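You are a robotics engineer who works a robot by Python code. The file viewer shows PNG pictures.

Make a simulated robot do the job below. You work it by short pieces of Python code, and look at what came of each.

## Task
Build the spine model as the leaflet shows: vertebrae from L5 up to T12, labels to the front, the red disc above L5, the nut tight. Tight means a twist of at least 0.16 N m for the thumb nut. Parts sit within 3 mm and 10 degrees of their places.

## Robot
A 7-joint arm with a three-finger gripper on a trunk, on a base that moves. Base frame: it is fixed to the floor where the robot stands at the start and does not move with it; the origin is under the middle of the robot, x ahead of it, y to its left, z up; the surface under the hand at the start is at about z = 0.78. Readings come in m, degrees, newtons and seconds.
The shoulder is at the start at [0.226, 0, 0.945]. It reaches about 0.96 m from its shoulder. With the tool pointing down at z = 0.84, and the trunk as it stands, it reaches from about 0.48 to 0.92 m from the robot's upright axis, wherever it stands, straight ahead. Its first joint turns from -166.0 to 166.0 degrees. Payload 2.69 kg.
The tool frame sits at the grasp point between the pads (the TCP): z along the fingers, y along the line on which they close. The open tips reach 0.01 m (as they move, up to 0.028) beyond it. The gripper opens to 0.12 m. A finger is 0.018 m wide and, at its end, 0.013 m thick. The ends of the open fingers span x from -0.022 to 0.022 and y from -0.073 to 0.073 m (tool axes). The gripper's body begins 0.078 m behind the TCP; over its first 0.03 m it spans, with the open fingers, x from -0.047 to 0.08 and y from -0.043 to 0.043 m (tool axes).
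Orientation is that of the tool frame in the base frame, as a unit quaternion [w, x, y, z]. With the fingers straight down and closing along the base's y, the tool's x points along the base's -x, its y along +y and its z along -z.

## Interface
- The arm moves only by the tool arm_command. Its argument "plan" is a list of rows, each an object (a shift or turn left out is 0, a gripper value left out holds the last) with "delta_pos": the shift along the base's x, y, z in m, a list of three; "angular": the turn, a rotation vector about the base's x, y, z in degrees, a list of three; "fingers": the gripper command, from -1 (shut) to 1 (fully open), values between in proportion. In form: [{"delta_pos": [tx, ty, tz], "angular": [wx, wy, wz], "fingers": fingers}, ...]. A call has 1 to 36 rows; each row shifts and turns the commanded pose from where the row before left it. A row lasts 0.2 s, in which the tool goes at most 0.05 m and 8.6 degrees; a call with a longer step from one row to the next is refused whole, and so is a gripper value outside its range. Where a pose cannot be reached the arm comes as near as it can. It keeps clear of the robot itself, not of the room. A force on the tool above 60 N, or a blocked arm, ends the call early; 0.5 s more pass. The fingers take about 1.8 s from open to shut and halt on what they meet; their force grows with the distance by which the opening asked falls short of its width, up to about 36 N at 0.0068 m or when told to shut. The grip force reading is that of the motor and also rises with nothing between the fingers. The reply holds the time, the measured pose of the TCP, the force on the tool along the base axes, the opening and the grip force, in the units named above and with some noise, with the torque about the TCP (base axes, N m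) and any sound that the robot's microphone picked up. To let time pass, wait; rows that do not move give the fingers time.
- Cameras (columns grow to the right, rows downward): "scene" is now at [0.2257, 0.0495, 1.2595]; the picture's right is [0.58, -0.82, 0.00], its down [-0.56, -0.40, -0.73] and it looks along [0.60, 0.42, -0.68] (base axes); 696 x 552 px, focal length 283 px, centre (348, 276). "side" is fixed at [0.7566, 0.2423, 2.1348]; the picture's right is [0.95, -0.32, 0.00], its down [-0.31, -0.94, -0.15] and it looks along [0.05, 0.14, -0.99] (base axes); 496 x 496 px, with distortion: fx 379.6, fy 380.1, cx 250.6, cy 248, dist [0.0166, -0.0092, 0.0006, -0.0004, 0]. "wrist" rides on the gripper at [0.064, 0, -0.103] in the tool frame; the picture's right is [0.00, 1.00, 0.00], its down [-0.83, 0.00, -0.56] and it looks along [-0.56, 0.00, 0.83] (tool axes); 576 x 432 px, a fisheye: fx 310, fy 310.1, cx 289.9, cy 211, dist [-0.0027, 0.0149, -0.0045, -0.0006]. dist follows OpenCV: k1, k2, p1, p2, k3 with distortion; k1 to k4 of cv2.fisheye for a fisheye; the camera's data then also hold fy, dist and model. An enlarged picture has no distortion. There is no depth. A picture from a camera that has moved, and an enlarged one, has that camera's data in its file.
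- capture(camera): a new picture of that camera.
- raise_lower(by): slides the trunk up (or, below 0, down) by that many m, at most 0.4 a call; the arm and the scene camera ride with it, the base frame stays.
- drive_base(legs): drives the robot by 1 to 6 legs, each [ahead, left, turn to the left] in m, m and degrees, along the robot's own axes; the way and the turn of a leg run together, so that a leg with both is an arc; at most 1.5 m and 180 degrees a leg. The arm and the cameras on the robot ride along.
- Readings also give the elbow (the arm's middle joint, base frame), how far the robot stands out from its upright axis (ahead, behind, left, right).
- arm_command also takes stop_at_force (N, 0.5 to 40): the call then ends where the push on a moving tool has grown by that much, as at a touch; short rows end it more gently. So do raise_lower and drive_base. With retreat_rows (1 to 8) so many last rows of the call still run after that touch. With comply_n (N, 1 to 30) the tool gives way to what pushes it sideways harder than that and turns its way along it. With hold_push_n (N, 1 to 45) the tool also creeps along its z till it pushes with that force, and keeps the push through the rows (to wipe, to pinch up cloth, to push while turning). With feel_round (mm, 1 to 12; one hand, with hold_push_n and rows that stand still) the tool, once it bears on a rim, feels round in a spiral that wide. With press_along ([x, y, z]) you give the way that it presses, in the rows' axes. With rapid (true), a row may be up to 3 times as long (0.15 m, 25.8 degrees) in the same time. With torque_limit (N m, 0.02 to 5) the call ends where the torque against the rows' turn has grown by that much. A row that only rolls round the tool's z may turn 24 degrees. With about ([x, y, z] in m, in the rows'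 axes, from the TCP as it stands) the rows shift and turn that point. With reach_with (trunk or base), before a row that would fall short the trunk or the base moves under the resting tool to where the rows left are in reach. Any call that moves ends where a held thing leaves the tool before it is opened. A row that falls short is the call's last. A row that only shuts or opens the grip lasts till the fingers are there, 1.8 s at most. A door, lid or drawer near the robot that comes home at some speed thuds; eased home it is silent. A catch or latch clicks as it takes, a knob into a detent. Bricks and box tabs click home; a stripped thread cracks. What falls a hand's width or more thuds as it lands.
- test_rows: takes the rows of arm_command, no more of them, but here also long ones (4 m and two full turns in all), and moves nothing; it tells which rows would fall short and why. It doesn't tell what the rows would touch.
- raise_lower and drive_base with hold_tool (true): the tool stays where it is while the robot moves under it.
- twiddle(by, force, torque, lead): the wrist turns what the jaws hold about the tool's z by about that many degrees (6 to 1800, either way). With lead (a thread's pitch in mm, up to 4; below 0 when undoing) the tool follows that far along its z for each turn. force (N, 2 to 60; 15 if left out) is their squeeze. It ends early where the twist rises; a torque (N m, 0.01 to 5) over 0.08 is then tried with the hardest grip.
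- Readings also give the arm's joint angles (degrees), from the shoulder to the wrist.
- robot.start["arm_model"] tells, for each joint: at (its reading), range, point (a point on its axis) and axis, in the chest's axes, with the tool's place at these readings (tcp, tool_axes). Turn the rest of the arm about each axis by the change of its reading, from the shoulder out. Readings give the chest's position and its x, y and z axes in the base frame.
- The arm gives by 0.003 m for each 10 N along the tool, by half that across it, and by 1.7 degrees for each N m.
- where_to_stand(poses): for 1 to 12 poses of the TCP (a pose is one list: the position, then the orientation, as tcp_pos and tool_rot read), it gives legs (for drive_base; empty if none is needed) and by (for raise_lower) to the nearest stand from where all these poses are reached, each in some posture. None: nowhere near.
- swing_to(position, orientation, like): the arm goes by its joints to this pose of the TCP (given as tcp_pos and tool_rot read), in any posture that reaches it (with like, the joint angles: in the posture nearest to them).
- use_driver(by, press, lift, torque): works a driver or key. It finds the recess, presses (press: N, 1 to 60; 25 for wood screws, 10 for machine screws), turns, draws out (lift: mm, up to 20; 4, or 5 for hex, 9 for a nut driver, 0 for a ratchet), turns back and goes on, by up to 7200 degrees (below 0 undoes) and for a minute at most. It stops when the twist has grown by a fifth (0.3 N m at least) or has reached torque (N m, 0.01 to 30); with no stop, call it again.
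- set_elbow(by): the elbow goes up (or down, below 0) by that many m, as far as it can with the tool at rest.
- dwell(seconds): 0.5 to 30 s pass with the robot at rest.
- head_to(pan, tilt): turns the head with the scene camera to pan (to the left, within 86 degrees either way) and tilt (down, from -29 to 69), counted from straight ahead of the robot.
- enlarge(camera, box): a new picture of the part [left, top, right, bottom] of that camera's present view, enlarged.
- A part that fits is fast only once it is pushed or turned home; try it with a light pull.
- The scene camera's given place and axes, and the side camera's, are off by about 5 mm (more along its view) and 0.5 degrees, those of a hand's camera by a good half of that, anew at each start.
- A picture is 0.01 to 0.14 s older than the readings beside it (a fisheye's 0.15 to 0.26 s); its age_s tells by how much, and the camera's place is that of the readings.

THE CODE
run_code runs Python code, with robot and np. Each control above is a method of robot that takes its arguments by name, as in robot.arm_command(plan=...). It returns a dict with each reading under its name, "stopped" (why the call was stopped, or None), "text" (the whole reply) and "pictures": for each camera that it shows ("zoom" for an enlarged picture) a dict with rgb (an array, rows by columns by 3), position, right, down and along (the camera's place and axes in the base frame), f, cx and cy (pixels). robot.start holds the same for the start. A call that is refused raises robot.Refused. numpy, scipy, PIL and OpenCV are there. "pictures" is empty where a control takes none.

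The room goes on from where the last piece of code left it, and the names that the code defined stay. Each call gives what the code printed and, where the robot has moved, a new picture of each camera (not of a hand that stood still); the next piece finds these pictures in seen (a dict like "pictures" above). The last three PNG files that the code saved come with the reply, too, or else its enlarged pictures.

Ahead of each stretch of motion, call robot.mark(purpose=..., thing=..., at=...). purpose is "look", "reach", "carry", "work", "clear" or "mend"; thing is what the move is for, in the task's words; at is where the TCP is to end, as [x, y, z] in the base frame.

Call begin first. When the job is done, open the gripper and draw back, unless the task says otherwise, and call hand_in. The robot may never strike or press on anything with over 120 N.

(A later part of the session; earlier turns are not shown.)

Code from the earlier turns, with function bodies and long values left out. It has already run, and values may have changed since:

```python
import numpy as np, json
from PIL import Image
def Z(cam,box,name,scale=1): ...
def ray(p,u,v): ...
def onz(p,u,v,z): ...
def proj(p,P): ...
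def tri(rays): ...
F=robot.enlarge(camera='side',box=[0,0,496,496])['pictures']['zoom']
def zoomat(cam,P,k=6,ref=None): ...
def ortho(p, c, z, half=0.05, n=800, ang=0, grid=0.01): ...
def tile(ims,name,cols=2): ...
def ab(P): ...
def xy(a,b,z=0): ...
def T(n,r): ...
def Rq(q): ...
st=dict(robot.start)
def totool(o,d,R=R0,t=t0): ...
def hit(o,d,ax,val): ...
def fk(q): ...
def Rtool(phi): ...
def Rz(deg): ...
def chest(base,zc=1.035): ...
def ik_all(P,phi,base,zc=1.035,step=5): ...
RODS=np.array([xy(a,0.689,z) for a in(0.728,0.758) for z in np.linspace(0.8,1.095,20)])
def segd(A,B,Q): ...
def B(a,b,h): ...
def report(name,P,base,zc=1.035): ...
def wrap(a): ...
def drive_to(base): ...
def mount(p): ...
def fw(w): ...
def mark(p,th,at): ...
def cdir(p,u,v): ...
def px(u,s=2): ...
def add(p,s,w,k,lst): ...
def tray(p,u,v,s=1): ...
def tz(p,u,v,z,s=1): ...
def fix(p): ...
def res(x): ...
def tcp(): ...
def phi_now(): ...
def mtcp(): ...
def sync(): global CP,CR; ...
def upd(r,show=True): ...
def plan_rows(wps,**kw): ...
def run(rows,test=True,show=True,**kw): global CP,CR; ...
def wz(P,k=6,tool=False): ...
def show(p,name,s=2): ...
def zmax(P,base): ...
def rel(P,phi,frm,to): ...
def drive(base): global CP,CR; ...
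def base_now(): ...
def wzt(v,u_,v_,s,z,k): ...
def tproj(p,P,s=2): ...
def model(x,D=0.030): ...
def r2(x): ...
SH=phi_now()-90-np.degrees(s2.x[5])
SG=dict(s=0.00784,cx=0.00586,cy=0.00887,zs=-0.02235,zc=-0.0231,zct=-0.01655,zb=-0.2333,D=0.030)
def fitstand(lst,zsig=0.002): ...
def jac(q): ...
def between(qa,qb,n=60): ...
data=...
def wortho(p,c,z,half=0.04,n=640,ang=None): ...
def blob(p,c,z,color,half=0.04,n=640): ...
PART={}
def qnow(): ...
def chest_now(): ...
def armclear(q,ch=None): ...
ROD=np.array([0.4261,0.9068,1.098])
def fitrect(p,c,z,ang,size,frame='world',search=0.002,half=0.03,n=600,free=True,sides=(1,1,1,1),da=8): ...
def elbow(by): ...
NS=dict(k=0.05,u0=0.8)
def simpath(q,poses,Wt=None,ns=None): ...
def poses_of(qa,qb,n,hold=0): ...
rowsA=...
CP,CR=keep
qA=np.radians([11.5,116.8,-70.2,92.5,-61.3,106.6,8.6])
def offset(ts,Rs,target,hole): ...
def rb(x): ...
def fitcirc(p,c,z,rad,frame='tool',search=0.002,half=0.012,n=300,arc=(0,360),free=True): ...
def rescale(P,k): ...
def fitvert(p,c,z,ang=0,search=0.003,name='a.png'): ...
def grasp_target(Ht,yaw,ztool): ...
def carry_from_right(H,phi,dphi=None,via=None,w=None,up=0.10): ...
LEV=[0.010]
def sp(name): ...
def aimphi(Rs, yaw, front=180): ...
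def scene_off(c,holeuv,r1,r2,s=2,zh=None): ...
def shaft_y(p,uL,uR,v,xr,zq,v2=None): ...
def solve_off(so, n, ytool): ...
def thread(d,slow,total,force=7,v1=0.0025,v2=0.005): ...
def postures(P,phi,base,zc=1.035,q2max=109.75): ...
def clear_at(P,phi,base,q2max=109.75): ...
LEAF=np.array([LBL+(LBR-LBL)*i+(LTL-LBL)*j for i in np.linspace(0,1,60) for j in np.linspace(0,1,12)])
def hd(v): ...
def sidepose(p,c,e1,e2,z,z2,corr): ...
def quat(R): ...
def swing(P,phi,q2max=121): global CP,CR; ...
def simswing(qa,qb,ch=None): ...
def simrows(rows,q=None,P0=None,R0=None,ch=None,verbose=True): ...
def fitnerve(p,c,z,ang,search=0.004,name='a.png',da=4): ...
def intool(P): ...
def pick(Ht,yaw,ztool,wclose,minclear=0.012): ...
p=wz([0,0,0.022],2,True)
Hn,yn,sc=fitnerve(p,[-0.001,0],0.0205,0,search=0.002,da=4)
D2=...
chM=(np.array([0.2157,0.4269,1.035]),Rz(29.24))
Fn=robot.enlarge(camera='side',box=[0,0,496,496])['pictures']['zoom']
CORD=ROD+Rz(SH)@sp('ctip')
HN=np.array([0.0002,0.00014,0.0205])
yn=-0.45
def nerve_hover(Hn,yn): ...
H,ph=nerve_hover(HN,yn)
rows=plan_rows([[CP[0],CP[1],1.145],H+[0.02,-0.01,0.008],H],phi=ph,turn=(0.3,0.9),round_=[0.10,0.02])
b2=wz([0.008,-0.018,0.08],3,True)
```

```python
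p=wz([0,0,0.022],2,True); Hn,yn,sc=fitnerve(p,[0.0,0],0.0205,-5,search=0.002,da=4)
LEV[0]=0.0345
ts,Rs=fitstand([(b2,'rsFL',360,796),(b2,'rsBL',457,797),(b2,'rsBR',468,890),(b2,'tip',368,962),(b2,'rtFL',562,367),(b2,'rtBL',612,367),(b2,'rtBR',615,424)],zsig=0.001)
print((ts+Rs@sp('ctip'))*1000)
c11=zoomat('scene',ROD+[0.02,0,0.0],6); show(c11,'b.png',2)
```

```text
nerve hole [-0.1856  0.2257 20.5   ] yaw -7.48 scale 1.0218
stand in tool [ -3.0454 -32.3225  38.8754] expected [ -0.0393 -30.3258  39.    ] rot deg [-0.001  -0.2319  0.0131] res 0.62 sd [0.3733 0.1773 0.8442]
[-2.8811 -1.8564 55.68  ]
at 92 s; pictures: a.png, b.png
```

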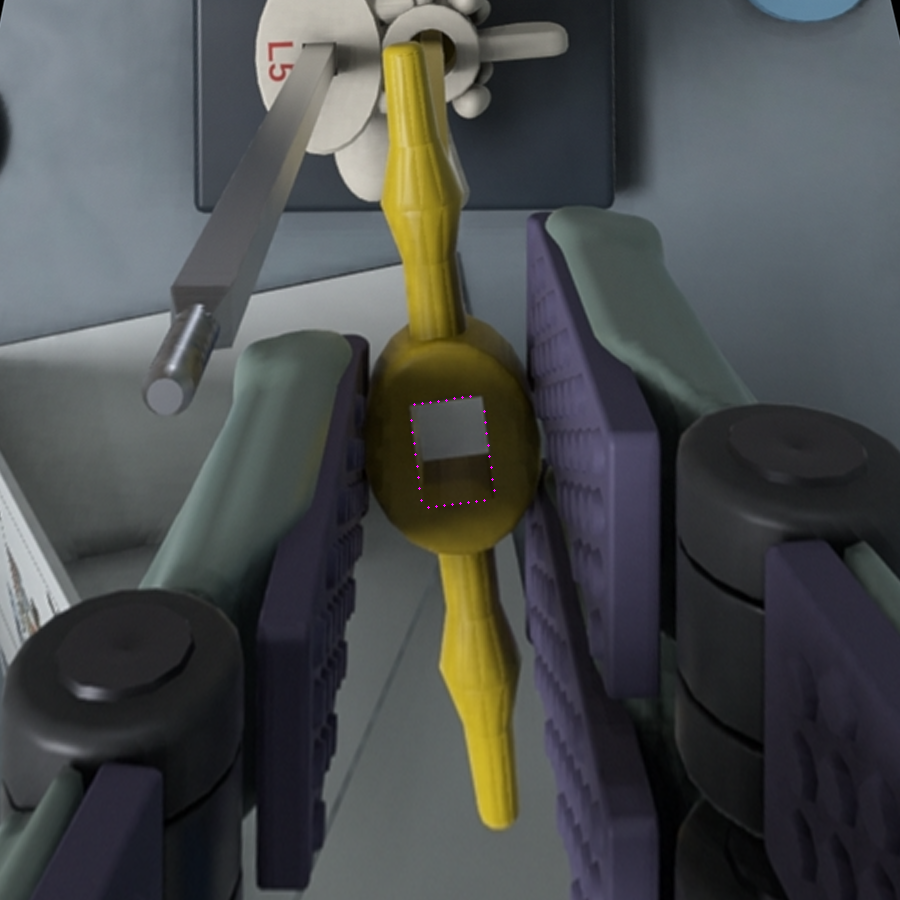

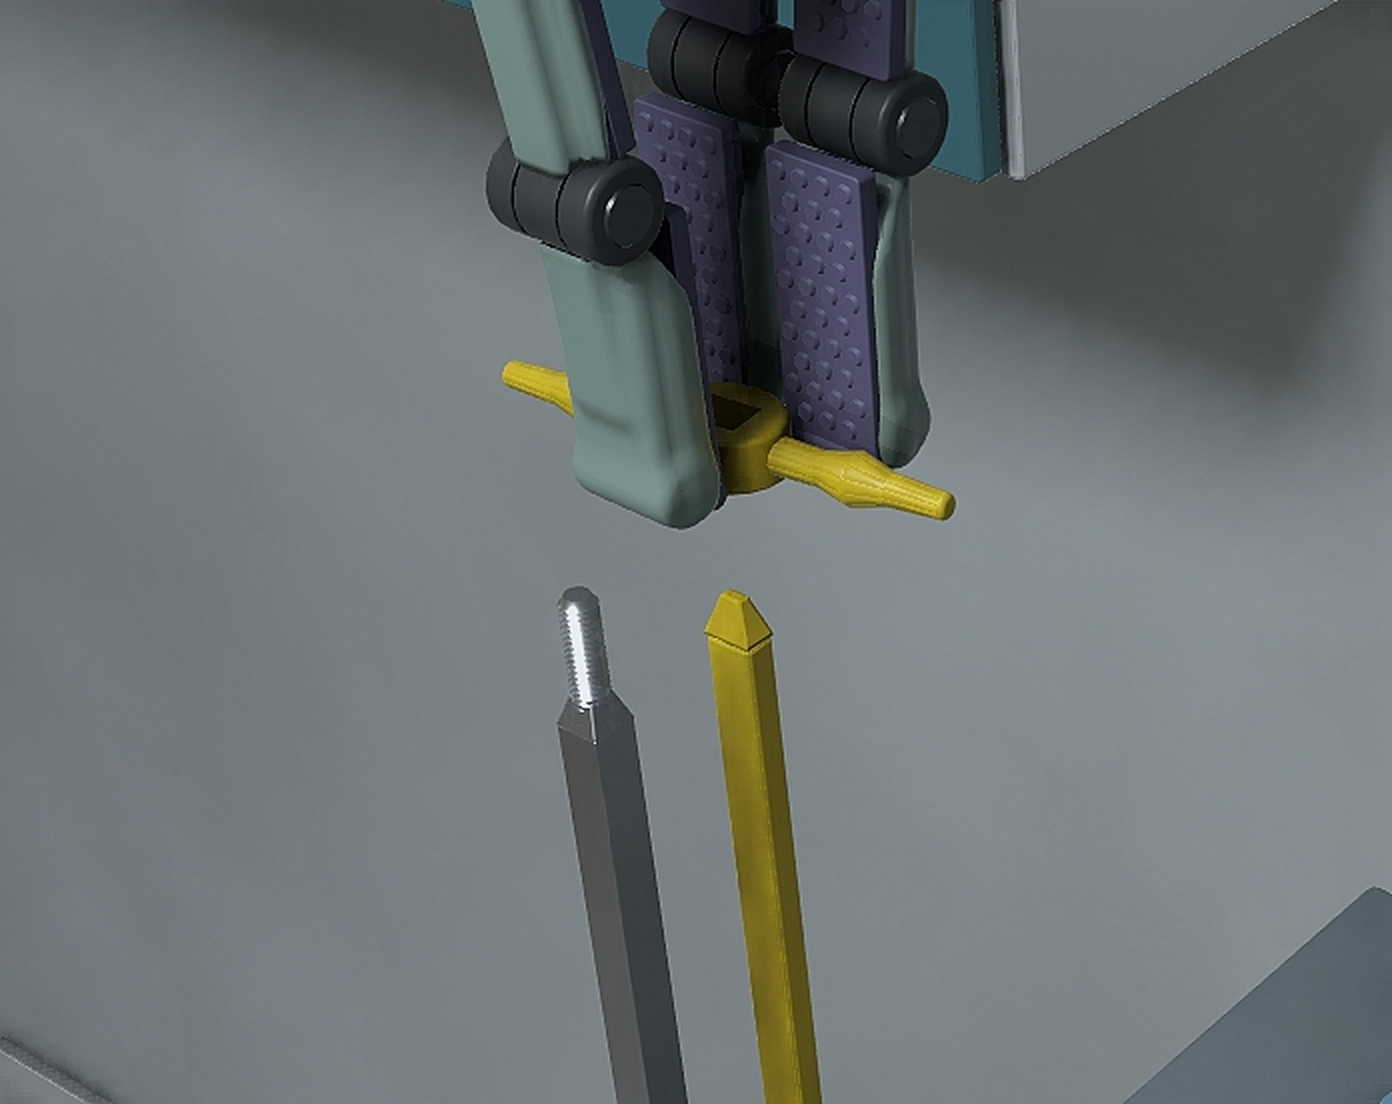

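```python
def thread_nerve(ts,Rs,Hn,yn,force=4.5):
    dW=offset(ts,Rs,'ctip',Hn); ph=aimphi(Rs,yn,90); P0=CP+dW
    P0=P0+CR@Hn-Rtool(ph)@Hn   # turn about the hole
    print('shift',dW*1000,'phi',ph)
    rows=plan_rows([P0+[0,0,0.022],P0+[0,0,0.013]],phi=ph,vmax=0.005,round_=0.006,wmax=2.5)
    rows+=[{'delta_pos':[0,0,-0.0025]}]*9
    return run(rows,test=False,stop_at_force=force)
r=thread_nerve(ts,Rs,np.array([-0.0002,0.0002,0.0205]),-6.9)
b3=wz([0.0,-0.008,0.02],3,True); show(b3,'a.png',1.5)
```

```text
shift [ -1.0364  -3.0987 -35.1906] phi 104.0461403999841
t 94.9 tcp [0.4532, 0.9161, 1.1065] cmd [0.4535 0.9144 1.1066] phi 104.06/104.05 tilt [0.03 0.41] F [0.3, 2.6, -0.9] M [0.08, -0.02, 0.03] w 0.0175 gf 16.3
   q [10.6, 119.1, -70.7, 89.9, -59.8, 106.5, 14.1] elbow [0.5867, 0.6013, 1.2223] base [0.1071, 0.3574, 29.2] trunk 0.0
   STOP stopped in row 12: the force on the tool changed by as much as was asked; the commanded pose now lies on the row's line, as far along as the tool got
at 95 s; pictures: scene, wrist, side, a.png
```

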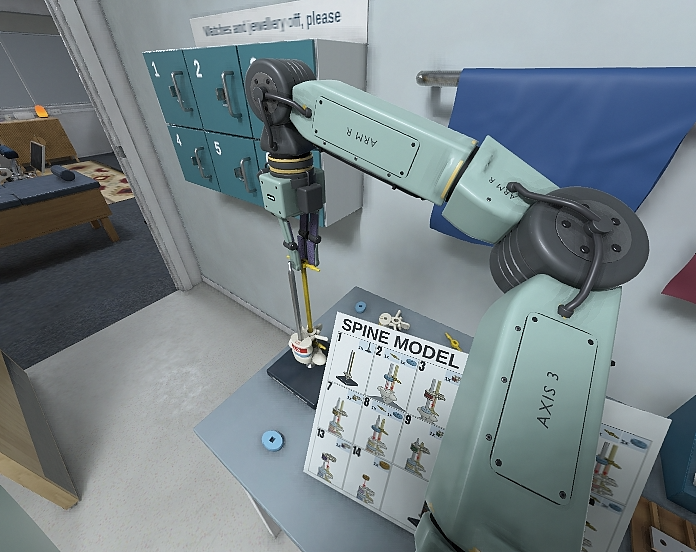

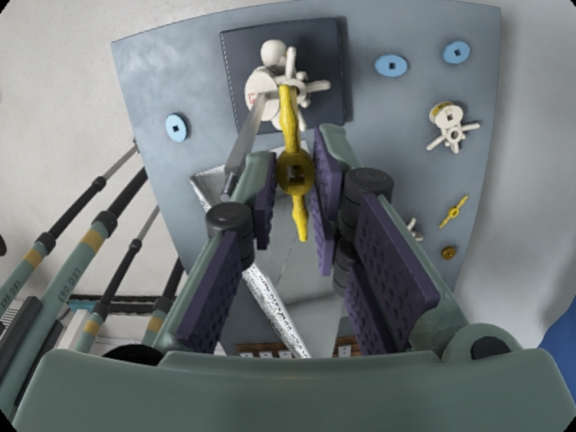

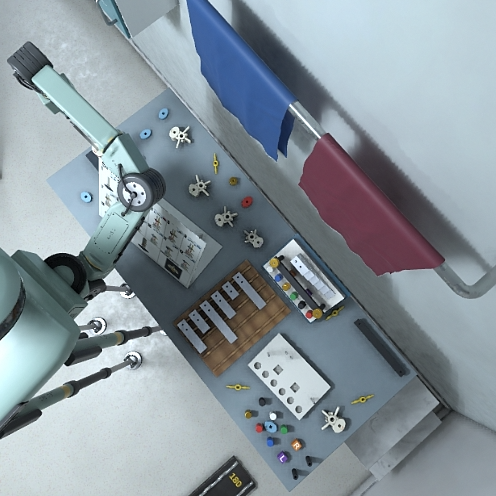

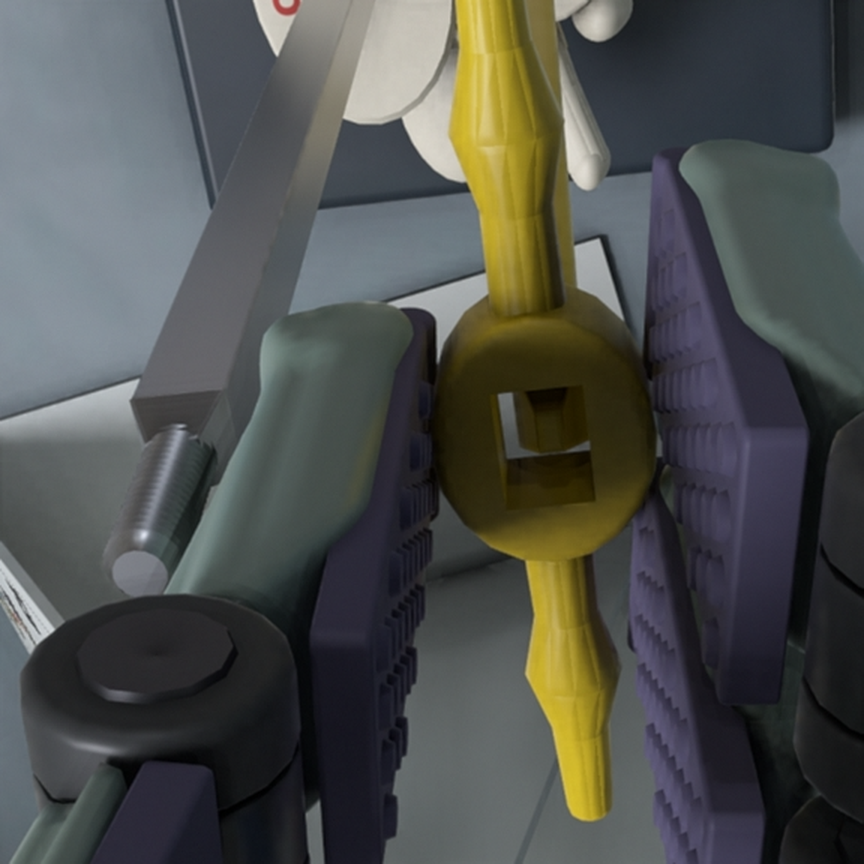

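```python
d=CR@np.array([0.0010,0.0006,0])
r=thread(d,0.0145,0.0145,force=6,v1=0.0021)
b3=wz([0.0,-0.008,0.02],3,True); show(b3,'a.png',1.5)
```

```text
sim n=8 leaf {'up': 0.088, 'el': 0.09, 'fo': 0.144, 'hand': 0.118, 'cam': 0.222, 'fin': 0.065} rods {'el': 0.282, 'fo': 0.179, 'cam': 0.107} q [ 10. 117. -70.  92. -62. 106.  15.] miss 0.0000
t 96.8 tcp [0.453, 0.9165, 1.092] cmd [0.4538 0.9155 1.0921] phi 104.13/104.05 tilt [0.14 0.18] F [1.0, -0.1, 1.0] M [0.04, 0.01, 0.01] w 0.0175 gf 16.0
   q [10.9, 118.0, -71.6, 91.6, -60.5, 105.2, 14.7] elbow [0.5896, 0.6018, 1.2147] base [0.1071, 0.3574, 29.2] trunk 0.0
at 97 s; pictures: scene, wrist, side, a.png
```

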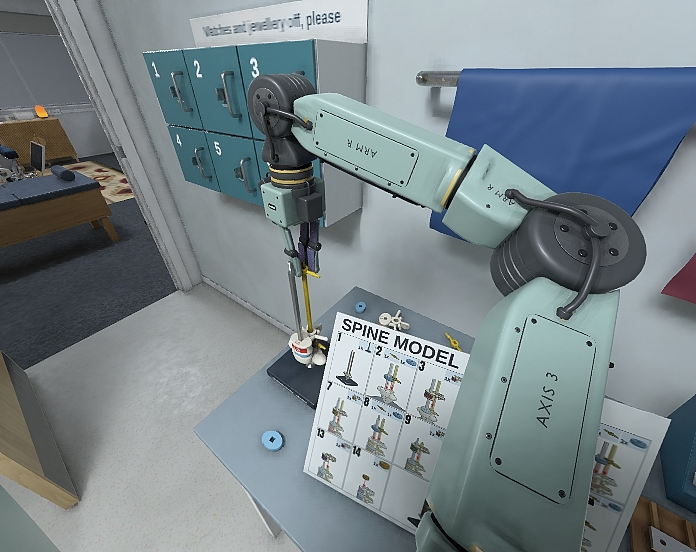

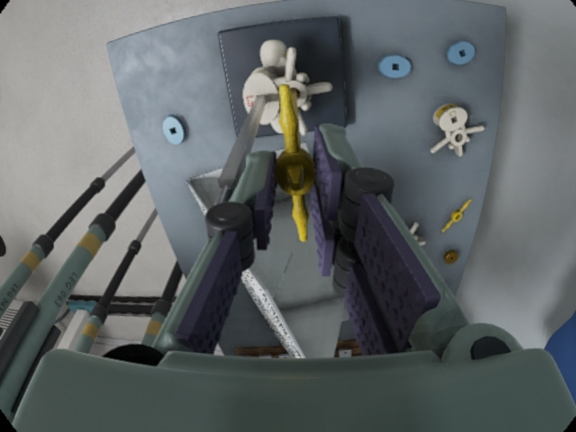

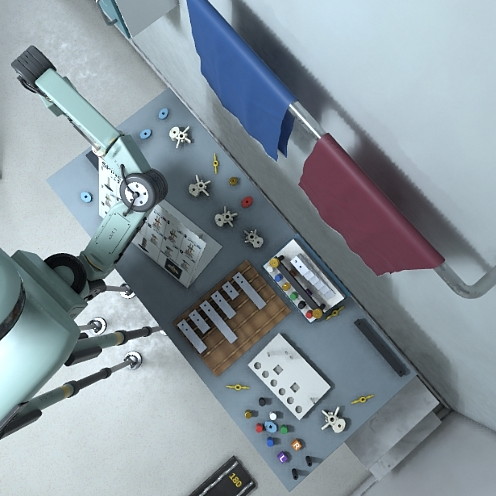

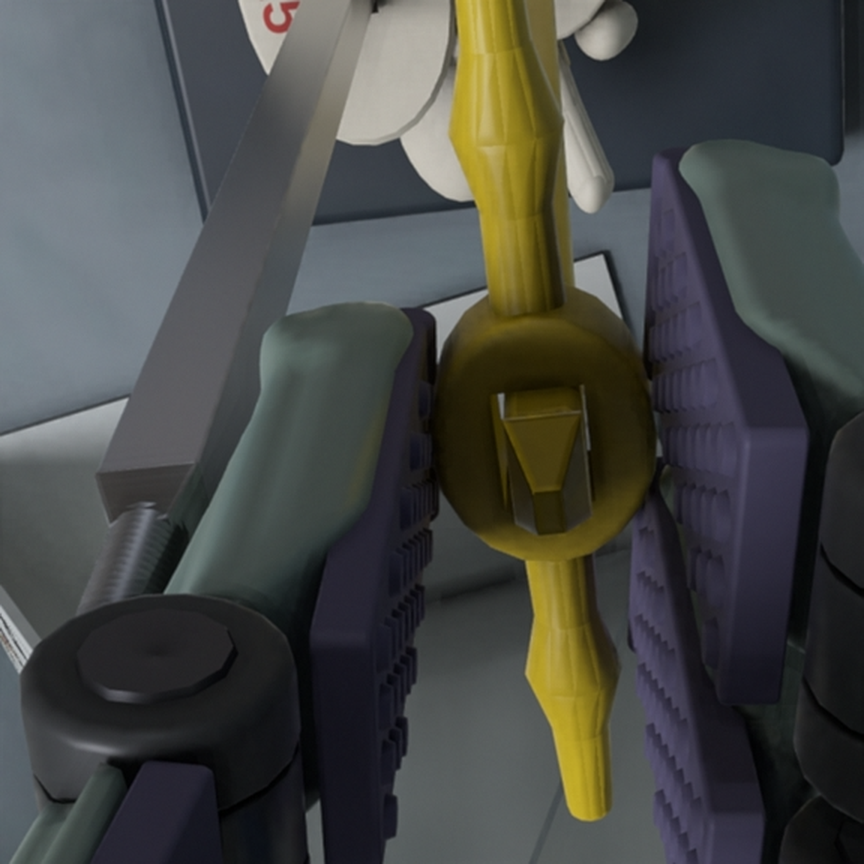

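```python
def release_nerve():
    mark('clear','nerve',CP+[0,0,0.05]); d=CR@np.array([0.0,0.0007,0])
    return run([{'delta_pos':[float(d[0]),float(d[1]),0],'fingers':fw(0.021)},{},{}],test=False)
release_nerve()
c11=zoomat('scene',ROD+[0,0,-0.19],6); show(c11,'b.png',1.2)
def armclear(q,ch=None):
    c,Rc=ch or chest_now(); p,R,P,A=fk(q); P=c+P@Rc.T; A=A@Rc.T; p=c+Rc@p; R=Rc@R
    S,E,W=P[1],P[3],P[5]; E3=S+0.36*A[2]; F0=W-0.36*A[4]
    cam=p+R@np.array([0.07,0,-0.115])
    def cyl(Q,C,ax,r,h):
        v=Q-C; t=v@ax; rad=np.linalg.norm(v-t[:,None]*ax,axis=1); return np.hypot(np.maximum(np.abs(t)-h,0),np.maximum(rad-r,0)).min()
    d=lambda Q:dict(up=segd(S,E3,Q)-0.055,el=cyl(Q,E,A[3],0.05,0.058),fo=segd(F0,W,Q)-0.043,hand=segd(W,p-R[:,2]*0.08,Q)-0.056,cam=np.linalg.norm(Q-cam,axis=1).min()-0.025,fin=segd(p-R[:,2]*0.08,p+R[:,2]*0.028,Q)-0.05)
    return d(LEAF),d(RODS),E
names=['n2','red','nut','L3','L2','L1','T12','blueB','blueC','blueD']
for bb in [(0.23,0.30,8),(0.27,0.30,8),(0.27,0.42,8),(0.27,0.55,0),(0.27,0.15,0),(0.27,0.04,0),(0.17,0.45,8)]:
    out=[]
    for k in names:
        z=0.819 if k[0] in 'LT' else 0.809
        c_=clear_at([*PART[k][0][:2],z],90,B(*bb),104.5); out.append('%s %s'%(k,'--' if c_ is None else '%.0f/%.0f'%(c_[0]*1000,min(c_[1]*1000,99))))
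    print(bb,' '.join(out))
```

```text
t 97.8 tcp [0.4555, 0.9158, 1.0929] cmd [0.4545 0.9157 1.0921] phi 104.13/104.05 tilt [0.07 0.09] F [-0.4, -0.3, -1.2] M [0.01, 0.0, 0.0] w 0.0214 gf 0.1
   q [10.8, 118.0, -71.7, 91.3, -60.4, 105.4, 14.4] elbow [0.5908, 0.6, 1.2155] base [0.107, 0.3574, 29.2] trunk 0.0
    {'mean force': [-0.1, 0.07, 0.5], 'heard': 'thud'}
(0.23, 0.3, 8) n2 5/99 red 32/99 nut 25/99 L3 3/99 L2 13/99 L1 -4/99 T12 77/99 blueB 6/96 blueC 6/90 blueD 7/99
(0.27, 0.3, 8) n2 3/99 red 43/99 nut 36/99 L3 10/99 L2 20/99 L1 -2/99 T12 81/99 blueB 0/85 blueC 6/92 blueD 7/99
(0.27, 0.42, 8) n2 13/99 red 11/99 nut 22/99 L3 13/99 L2 3/99 L1 -7/99 T12 47/99 blueB 1/83 blueC 9/91 blueD 8/99
(0.27, 0.55, 0) n2 20/99 red 10/99 nut 16/99 L3 6/99 L2 1/99 L1 -9/99 T12 15/99 blueB 12/99 blueC 9/89 blueD 11/99
(0.27, 0.15, 0) n2 38/99 red 101/99 nut 89/99 L3 7/99 L2 49/99 L1 29/99 T12 111/99 blueB 9/99 blueC 0/88 blueD --
(0.27, 0.04, 0) n2 32/99 red 120/99 nut 101/99 L3 -- L2 57/99 L1 42/99 T12 115/99 blueB 25/99 blueC -- blueD --
(0.17, 0.45, 8) n2 21/99 red 11/99 nut 15/99 L3 7/99 L2 -1/99 L1 -9/99 T12 20/99 blueB 31/99 blueC 6/82 blueD 0/99
at 98 s; pictures: scene, wrist, side, b.png
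```

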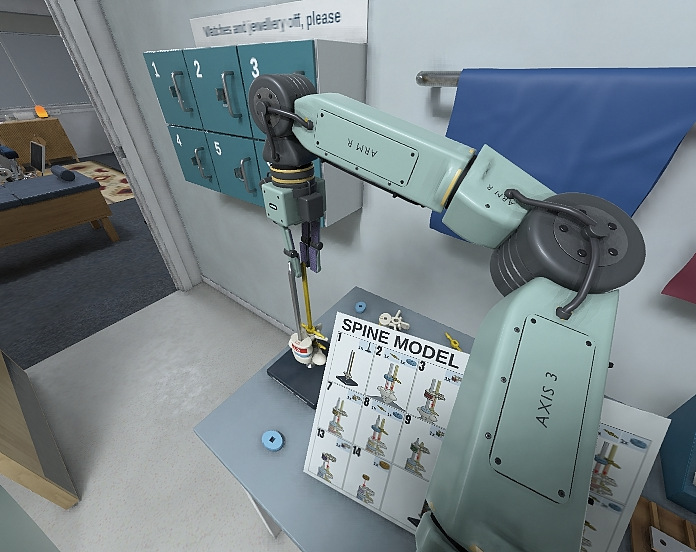

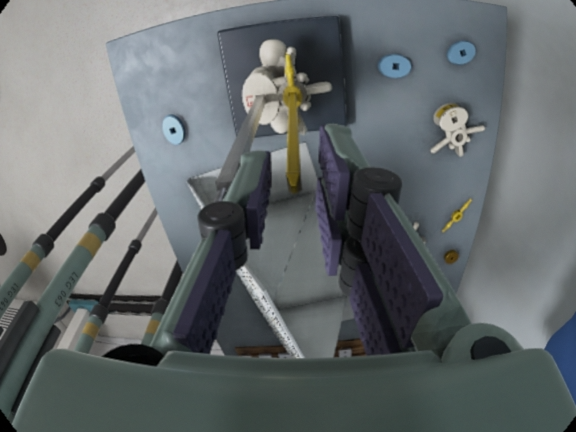

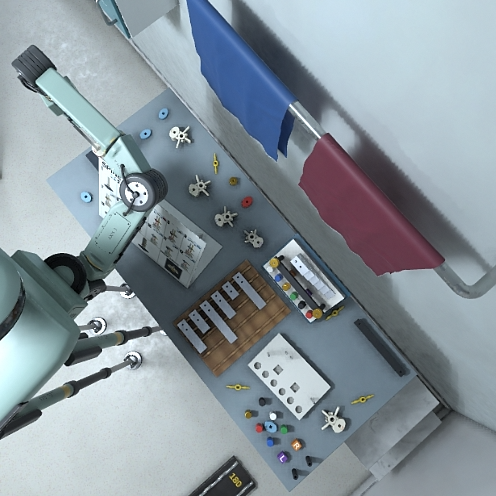

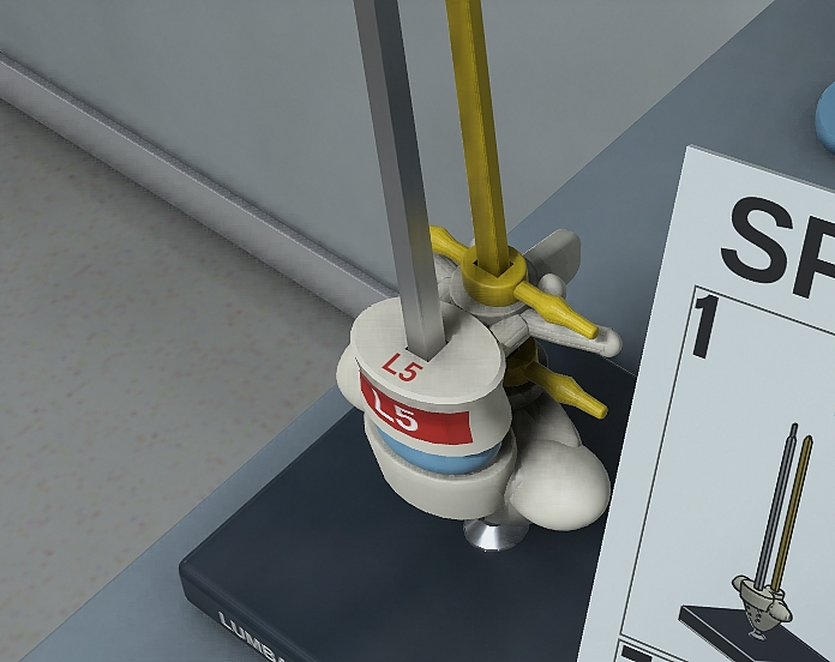

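```python
def minclear(qs): return min(min(v for k,v in armclear(q)[0].items()) for q in qs)
def reach_left(name,P,ph,w,zh,rise=1.143,zt=1.11,dphi=None,exit_=(0,0,0),try_rows=True,q2max=123):
    mark('reach',name,[P[0],P[1],zh-0.049])
    up=np.array([CP[0],CP[1],rise])+exit_
    rows=plan_rows([up,[P[0],P[1],zt+0.02],[P[0],P[1],zh]],phi=ph,dphi=dphi,turn=(0.3,0.9),w=w,wwin=(0.4,1),round_=[0.012,0.09],wmax=8.4)
    qs=simrows(rows+[{'delta_pos':[0,0,-0.01]}]*5+[{}]*6); m=minclear(qs)
    if m>0.025 and try_rows: return run(rows)
    rows=plan_rows([up,[P[0],P[1],zt]],phi=ph,dphi=dphi,turn=(0.35,1),w=w,wwin=(0.5,1),round_=0.012,wmax=8.4)
    assert minclear(simrows(rows))>0.02
    run(rows); return swing([P[0],P[1],zh],ph,q2max)
def fitdisc(p,c,z,ang=0,search=0.004,name='a.png',da=4,half=0.03):
    P,an,sc,im=fitrect(p,c,z,ang,(0.0092,0.0092),'tool',search=search,half=half,n=600,da=da); im.save(name)
    print('disc hole',P*1000,'yaw %.2f scale %.4f'%(an,sc)); return P,an,sc
P,an=PART['red']
reach_left('red disc',P,an+180,0.060,0.858,exit_=CR@np.array([0,0.002,0]))
p=wz(P,3); Hd,yd,sc=fitdisc(p,intool(P),CP[2]-0.790)
```

```text
sim n=37 leaf {'up': 0.095, 'el': 0.081, 'fo': 0.022, 'hand': 0.119, 'cam': 0.204, 'fin': 0.063} rods {'el': 0.288, 'fo': 0.183, 'cam': 0.108} q [ 60.  95. -94.  88. -85.  86. -59.] miss 0.0000
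 sim n=18 leaf {'up': 0.095, 'el': 0.096, 'fo': 0.133, 'hand': 0.12, 'cam': 0.222, 'fin': 0.061} rods {'el': 0.287, 'fo': 0.184, 'cam': 0.109} q [ 52. 114. -74.  65. -74. 114. -67.] miss 0.0000
t 101.9 tcp [0.8569, 0.6017, 1.1103] cmd [0.8571 0.6018 1.11  ] phi 115.48/115.72 tilt [-0.35  0.09] F [0.0, -0.1, 0.2] M [0.0, 0.0, 0.01] w 0.0604 gf 0.0
   q [51.0, 112.3, -71.4, 64.2, -76.1, 115.7, -66.0] elbow [0.6254, 0.3823, 1.1826] base [0.107, 0.3574, 29.2] trunk 0.0
 swing: leaf 0.096 rods 0.399 max a 1.041 [  53.  123. -120.   87.  -52.   67.  -69.]
t 103.4 tcp [0.857, 0.6012, 0.8576] cmd [0.8571 0.6018 0.858 ] phi 115.58/115.72 tilt [0.22 0.13] F [-0.4, 0.6, -0.4] M [0.02, 0.02, -0.01] w 0.0604 gf 0.1
   q [58.4, 110.0, -102.9, 87.3, -69.0, 78.6, -61.7] elbow [0.6201, 0.3346, 1.1487] base [0.107, 0.3574, 29.2] trunk 0.0
disc hole [ 1.6987 -1.6325 68.    ] yaw -1.03 scale 0.9689
at 103 s; pictures: scene, wrist, side, a.png
```

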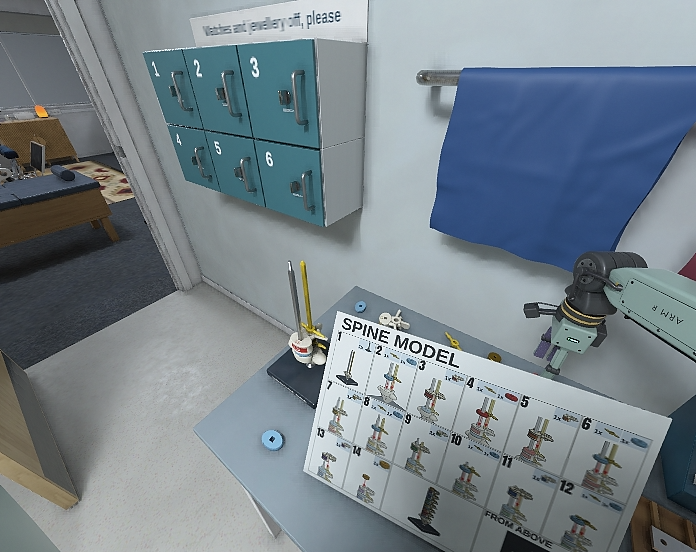

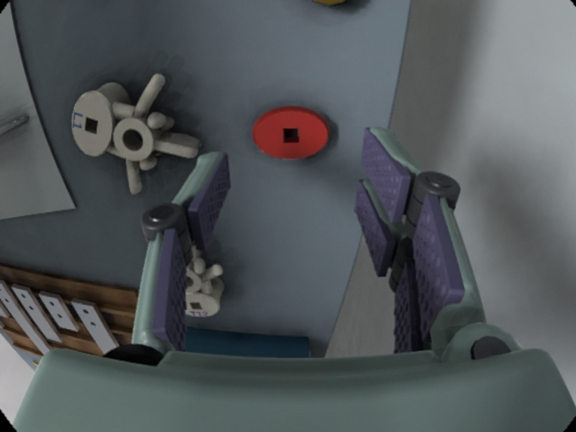

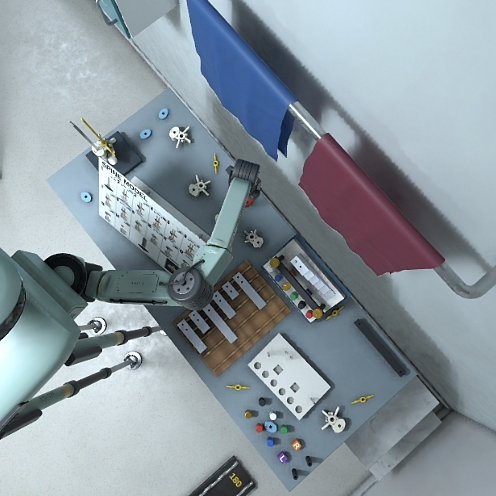

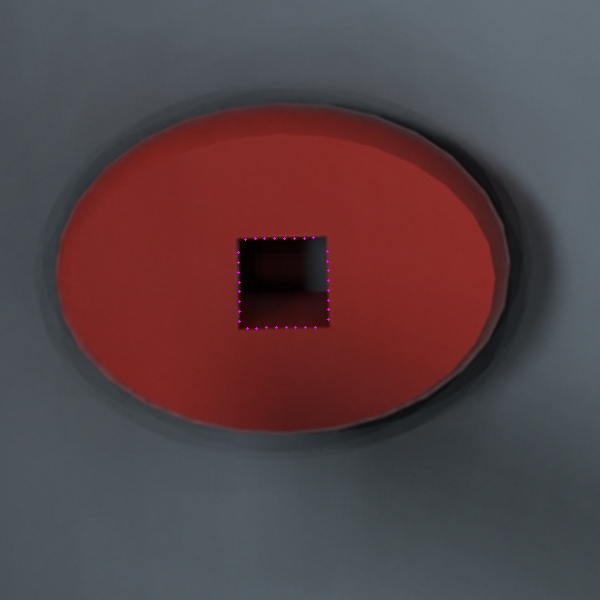

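```python
pick(Hd+[-0.0002,0,0.0005],yd,0.020,0.041)
def disc_hover():
    H=ROD-Rtool(SH)@np.array([0.012,0,0]); H[2]=1.141; return H
def carry_left(name,H,ph,dphi=None,zt=1.145,r0=0.10,turn=(0.2,0.9),zend=1.03):
    mark('carry',name,[ROD[0],ROD[1],zend])
    v=CP-H; v[2]=0; v/=np.linalg.norm(v)
    rows=plan_rows([[CP[0],CP[1],max(zt,H[2]+0.004)],H+v*0.04+[0,0,0.004],H],phi=ph,dphi=dphi,turn=turn,round_=[r0,0.02],wmax=8.4)
    qs=simrows(rows); assert minclear(qs[2:])>0.008
    return run(rows)
assert 0.044<st['width']<0.048
carry_left('red disc',disc_hover(),SH)
e1=wz([0.018,0,0.06],3,True); show(e1,'b.png')
e2=wz([0.0,0,0.02],4,True); Hd,yd,sc=fitdisc(e2,[-0.001,0],0.020,search=0.002)
```

```text
sim n=9 leaf {'up': 0.138, 'el': 0.103, 'fo': 0.032, 'hand': 0.161, 'cam': 0.213, 'fin': 0.193} rods {'el': 0.544, 'fo': 0.466, 'cam': 0.421} q [  59.  104. -103.   89.  -76.   78.  -60.] miss 0.0000
t 105.8 tcp [0.8561, 0.6029, 0.81] cmd [0.8546 0.6033 0.8095] phi 116.50/116.74 tilt [0.02 0.26] F [0.4, 0.6, -1.2] M [0.01, 0.01, -0.04] w 0.0454 gf 20.6
   q [58.0, 106.5, -105.9, 88.5, -72.6, 75.0, -61.2] elbow [0.6269, 0.3337, 1.1288] base [0.107, 0.3574, 29.2] trunk 0.0
    {'mean force': [0.1, -0.22, 0.05]}
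 sim n=27 leaf {'up': 0.116, 'el': 0.109, 'fo': 0.039, 'hand': 0.139, 'cam': 0.201, 'fin': 0.046} rods {'el': 0.29, 'fo': 0.224, 'cam': 0.14} q [  9. 123. -68.  89. -55. 109. 102.] miss 0.0000
t 111.6 tcp [0.4159, 0.9013, 1.1414] cmd [0.4149 0.9025 1.141 ] phi 20.87/20.96 tilt [ 0.13 -0.09] F [0.3, -0.4, -0.1] M [0.0, -0.02, -0.02] w 0.0454 gf 20.4
   q [8.2, 121.9, -67.2, 89.4, -56.3, 109.7, 102.0] elbow [0.5747, 0.6101, 1.2388] base [0.1071, 0.3574, 29.2] trunk 0.0
disc hole [-0.1  0.4 20. ] yaw -0.00 scale 0.9891
at 112 s; pictures: scene, wrist, side, b.png, a.png
```

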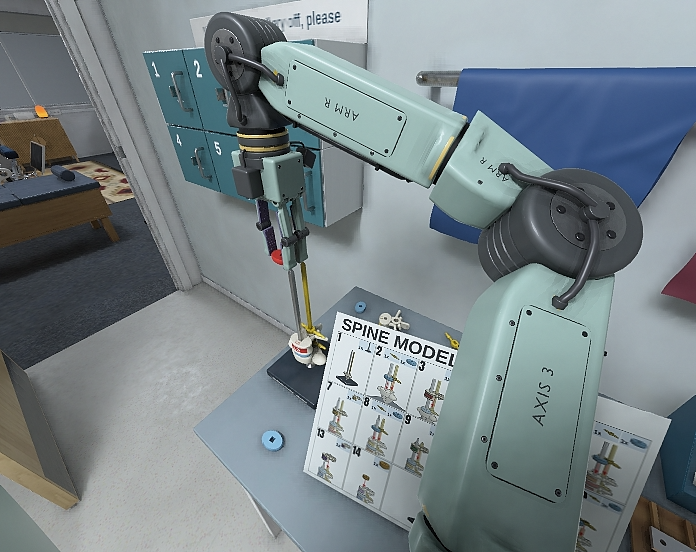

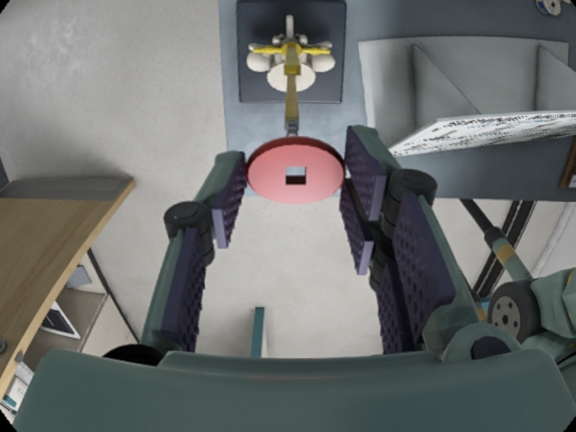

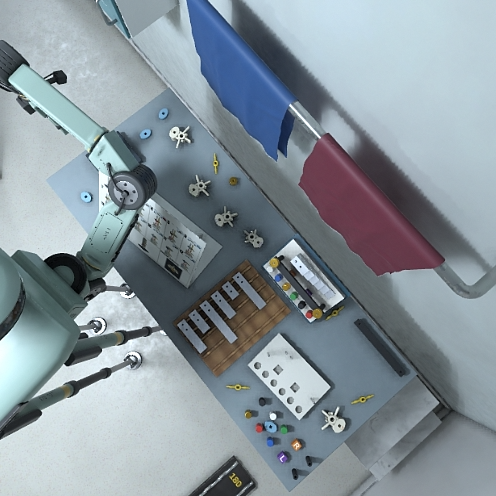

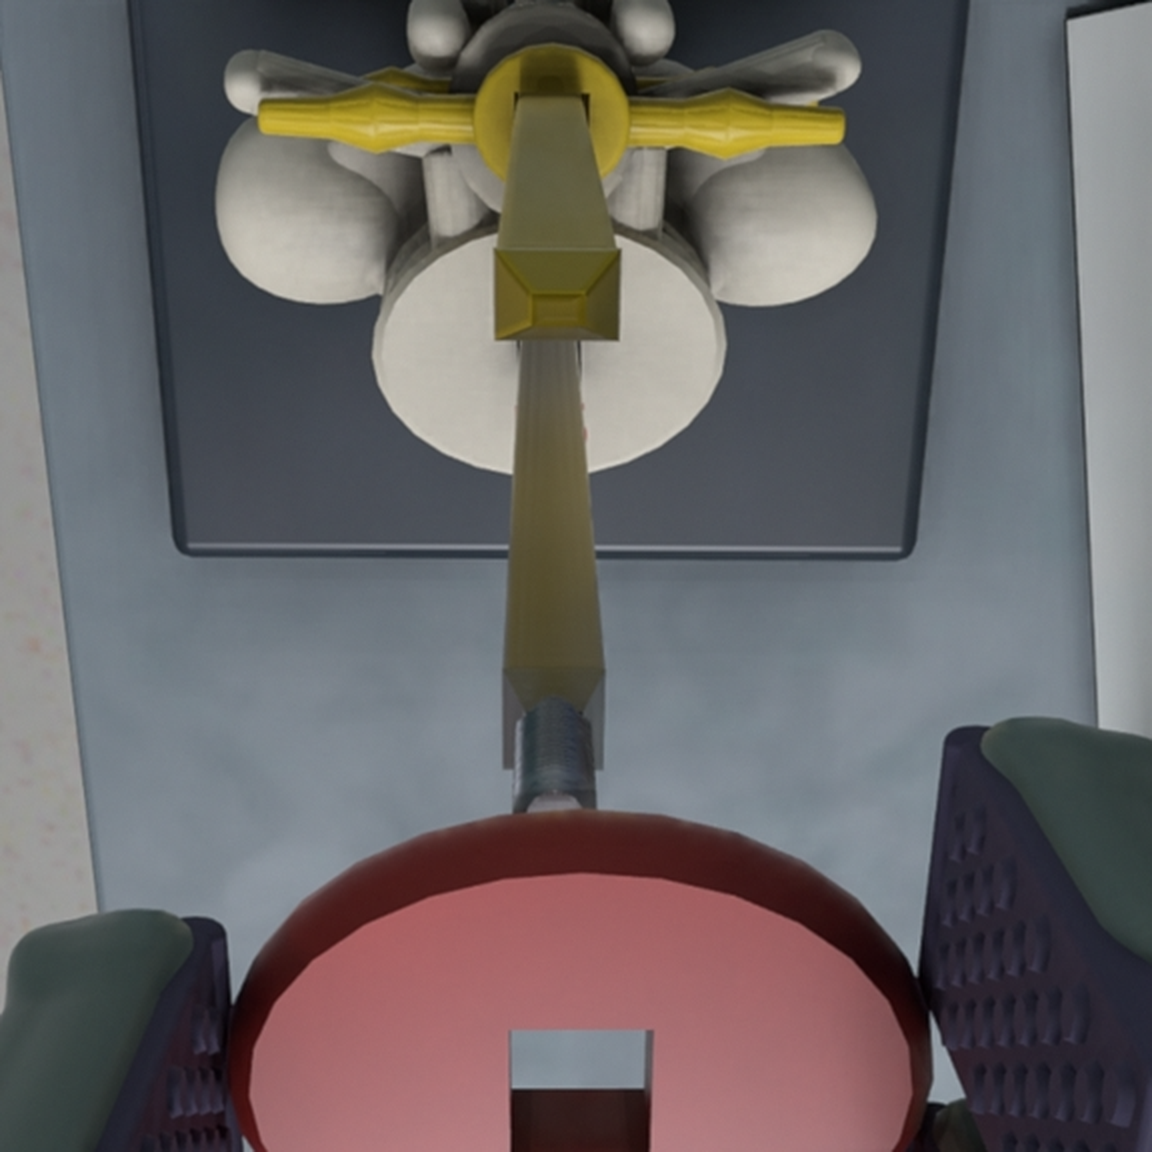

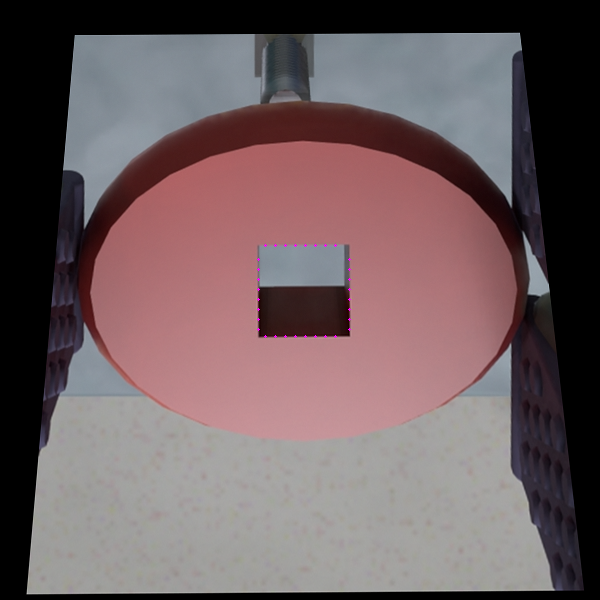

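```python
def cn(side): return [SG['D']+SG['cx']/2,(1 if side=='L' else -1)*SG['cy']/2,SG['zb']+LEV[0]+0.009]
ts,Rs=fitstand([(e1,'csBL',494,249),(e1,'csBR',621,250),(e1,'csFR',619,340),(e1,'csFL',495,339),(e1,'ctip',557,309),(e1,'rsBL',503,668),(e1,'rsBR',605,669),(e1,'rsFL',502,769),(e1,'rsFR',603,770),(e1,cn('L'),519,97),(e1,cn('R'),583,98)],zsig=0.001)
hole=np.array([-0.0005,0.0004,0.0207])
def disc_on_tip(ts,Rs,hole,yd):
    dW=offset(ts,Rs,'tip',hole); ph=aimphi(Rs,yd,0); tgt=CP+dW; print(dW*1000,ph)
    rows=plan_rows([tgt+[0,0,0.019],tgt+[0,0,-0.001]],phi=ph,vmax=0.0045,round_=0.006,wmax=2.5,turn=(0,0.5))
    r=run(rows,test=False,stop_at_force=4)
    e3=wz([0.013,0,0.024],3.2,True); show(e3,'a.png'); return e3
e3=disc_on_tip(ts,Rs,hole,0.0)
```

```text
stand in tool [10.0082 -1.2579 43.0696] expected [12.  0. 43.] rot deg [ 0.03   -0.3941  0.0554] res 0.43 sd [0.0859 0.0596 0.3574]
[  9.3623   5.36   -22.2976] 20.903956573963235
t 113.7 tcp [0.4252, 0.9079, 1.1183] cmd [0.4243 0.9079 1.1177] phi 20.87/20.90 tilt [ 0.13 -0.09] F [1.4, -2.0, -0.3] M [-0.06, -0.05, -0.01] w 0.0454 gf 20.8
   q [8.7, 120.0, -69.1, 91.1, -58.0, 107.7, 101.4] elbow [0.5802, 0.6094, 1.2251] base [0.1071, 0.3574, 29.2] trunk 0.0
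at 114 s; pictures: scene, wrist, side, a.png
```

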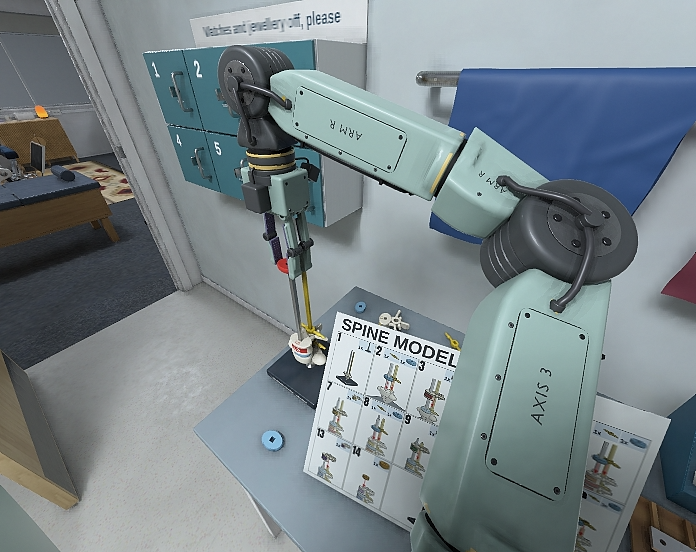

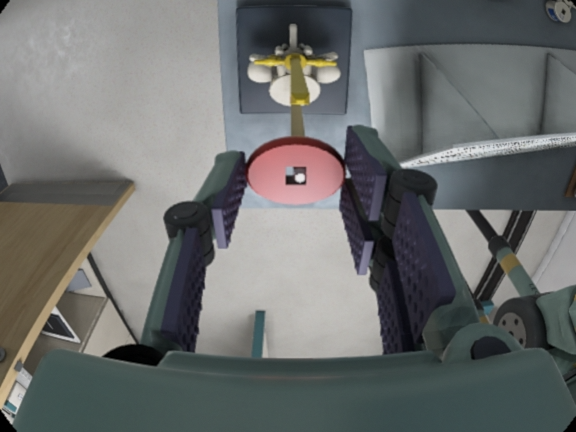

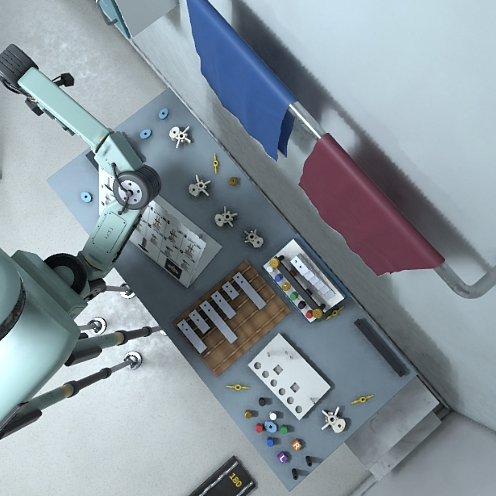

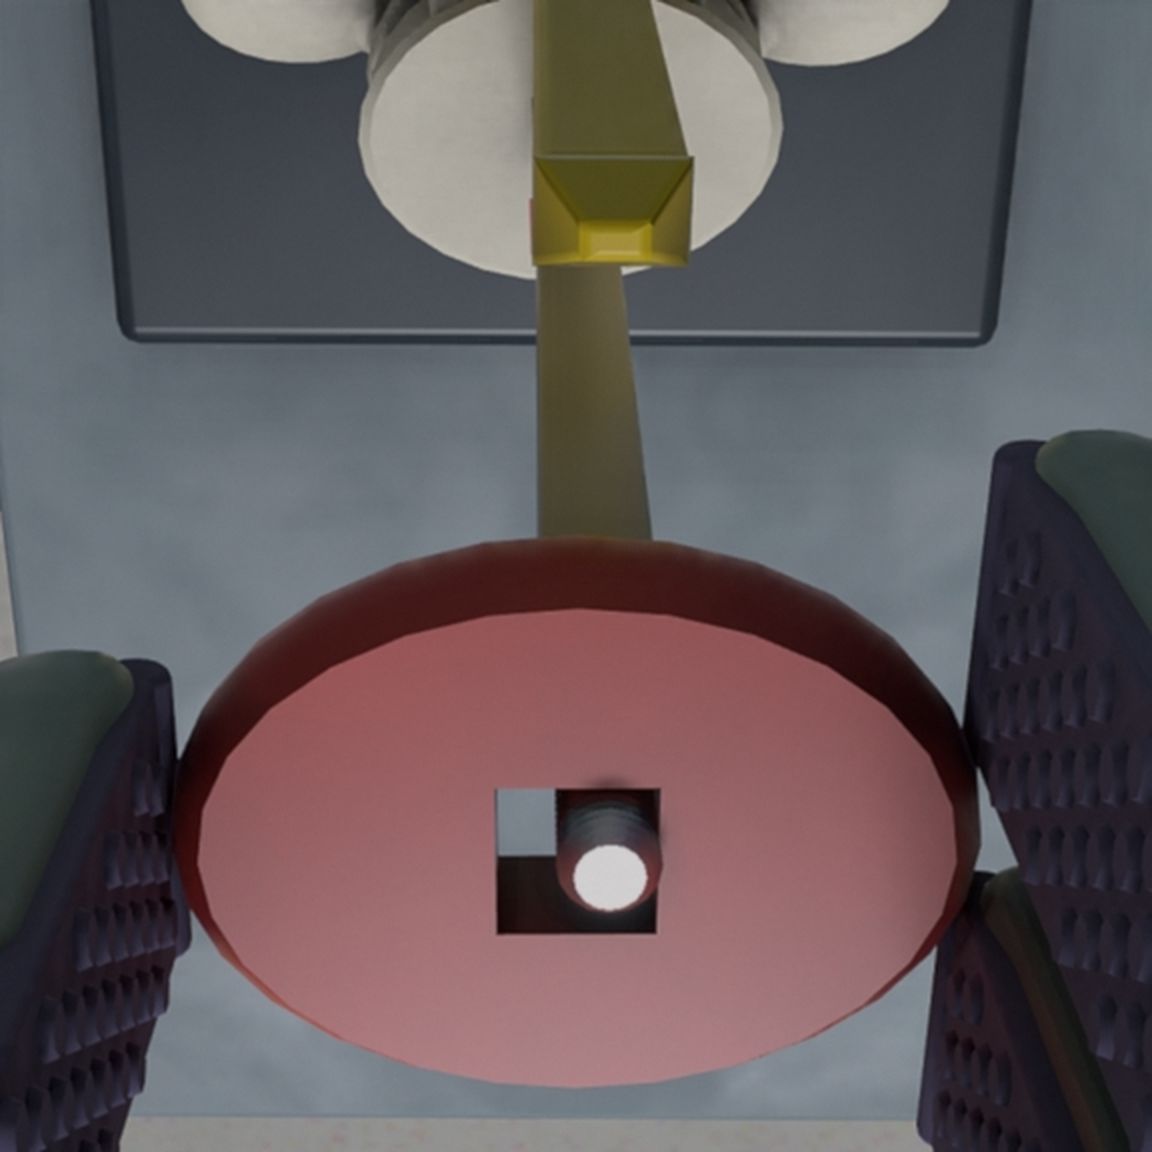

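```python
def fitstand2(lst):
    return fitstand(lst,zsig=0.001)
ts,Rs=fitstand([(e3,'csBL',532,154),(e3,'csBR',694,155),(e3,'csFR',689,266),(e3,'csFL',533,265),(e3,'ctip',615,241),(e3,'tip',610,877)],zsig=0.001)
dt=ts-hole; print(dt*1000)
d=CR@np.array([dt[0]*0.8,dt[1]*0.95,0])
r=thread(d,0.018,CP[2]-1.029,force=8)
e5=wz([0.004,0,0.022],3,True); show(e5,'a.png',1.2)
```

```text
stand in tool [-0.6063  2.2935 19.0979] expected [ 1.3414  1.6552 19.7024] rot deg [-0.0302  0.1787  0.009 ] res 0.43 sd [0.185  0.0799 0.4254]
[-0.1063  1.8935 -1.6021]
 sim n=23 leaf {'up': 0.062, 'el': 0.066, 'fo': 0.119, 'hand': 0.072, 'cam': 0.142, 'fin': 0.057} rods {'el': 0.283, 'fo': 0.122, 'cam': 0.037} q [ 11. 112. -73. 102. -64. 101. 106.] miss 0.0000
t 118.7 tcp [0.4241, 0.9063, 1.0282] cmd [0.4248 0.9062 1.029 ] phi 20.98/20.90 tilt [0.45 0.08] F [5.3, 3.9, 1.1] M [0.07, -0.16, -0.02] w 0.0454 gf 20.4
   q [11.4, 113.8, -73.8, 102.3, -63.4, 99.6, 105.0] elbow [0.606, 0.6026, 1.1882] base [0.1071, 0.3574, 29.2] trunk 0.0
at 119 s; pictures: scene, wrist, side, a.png
```

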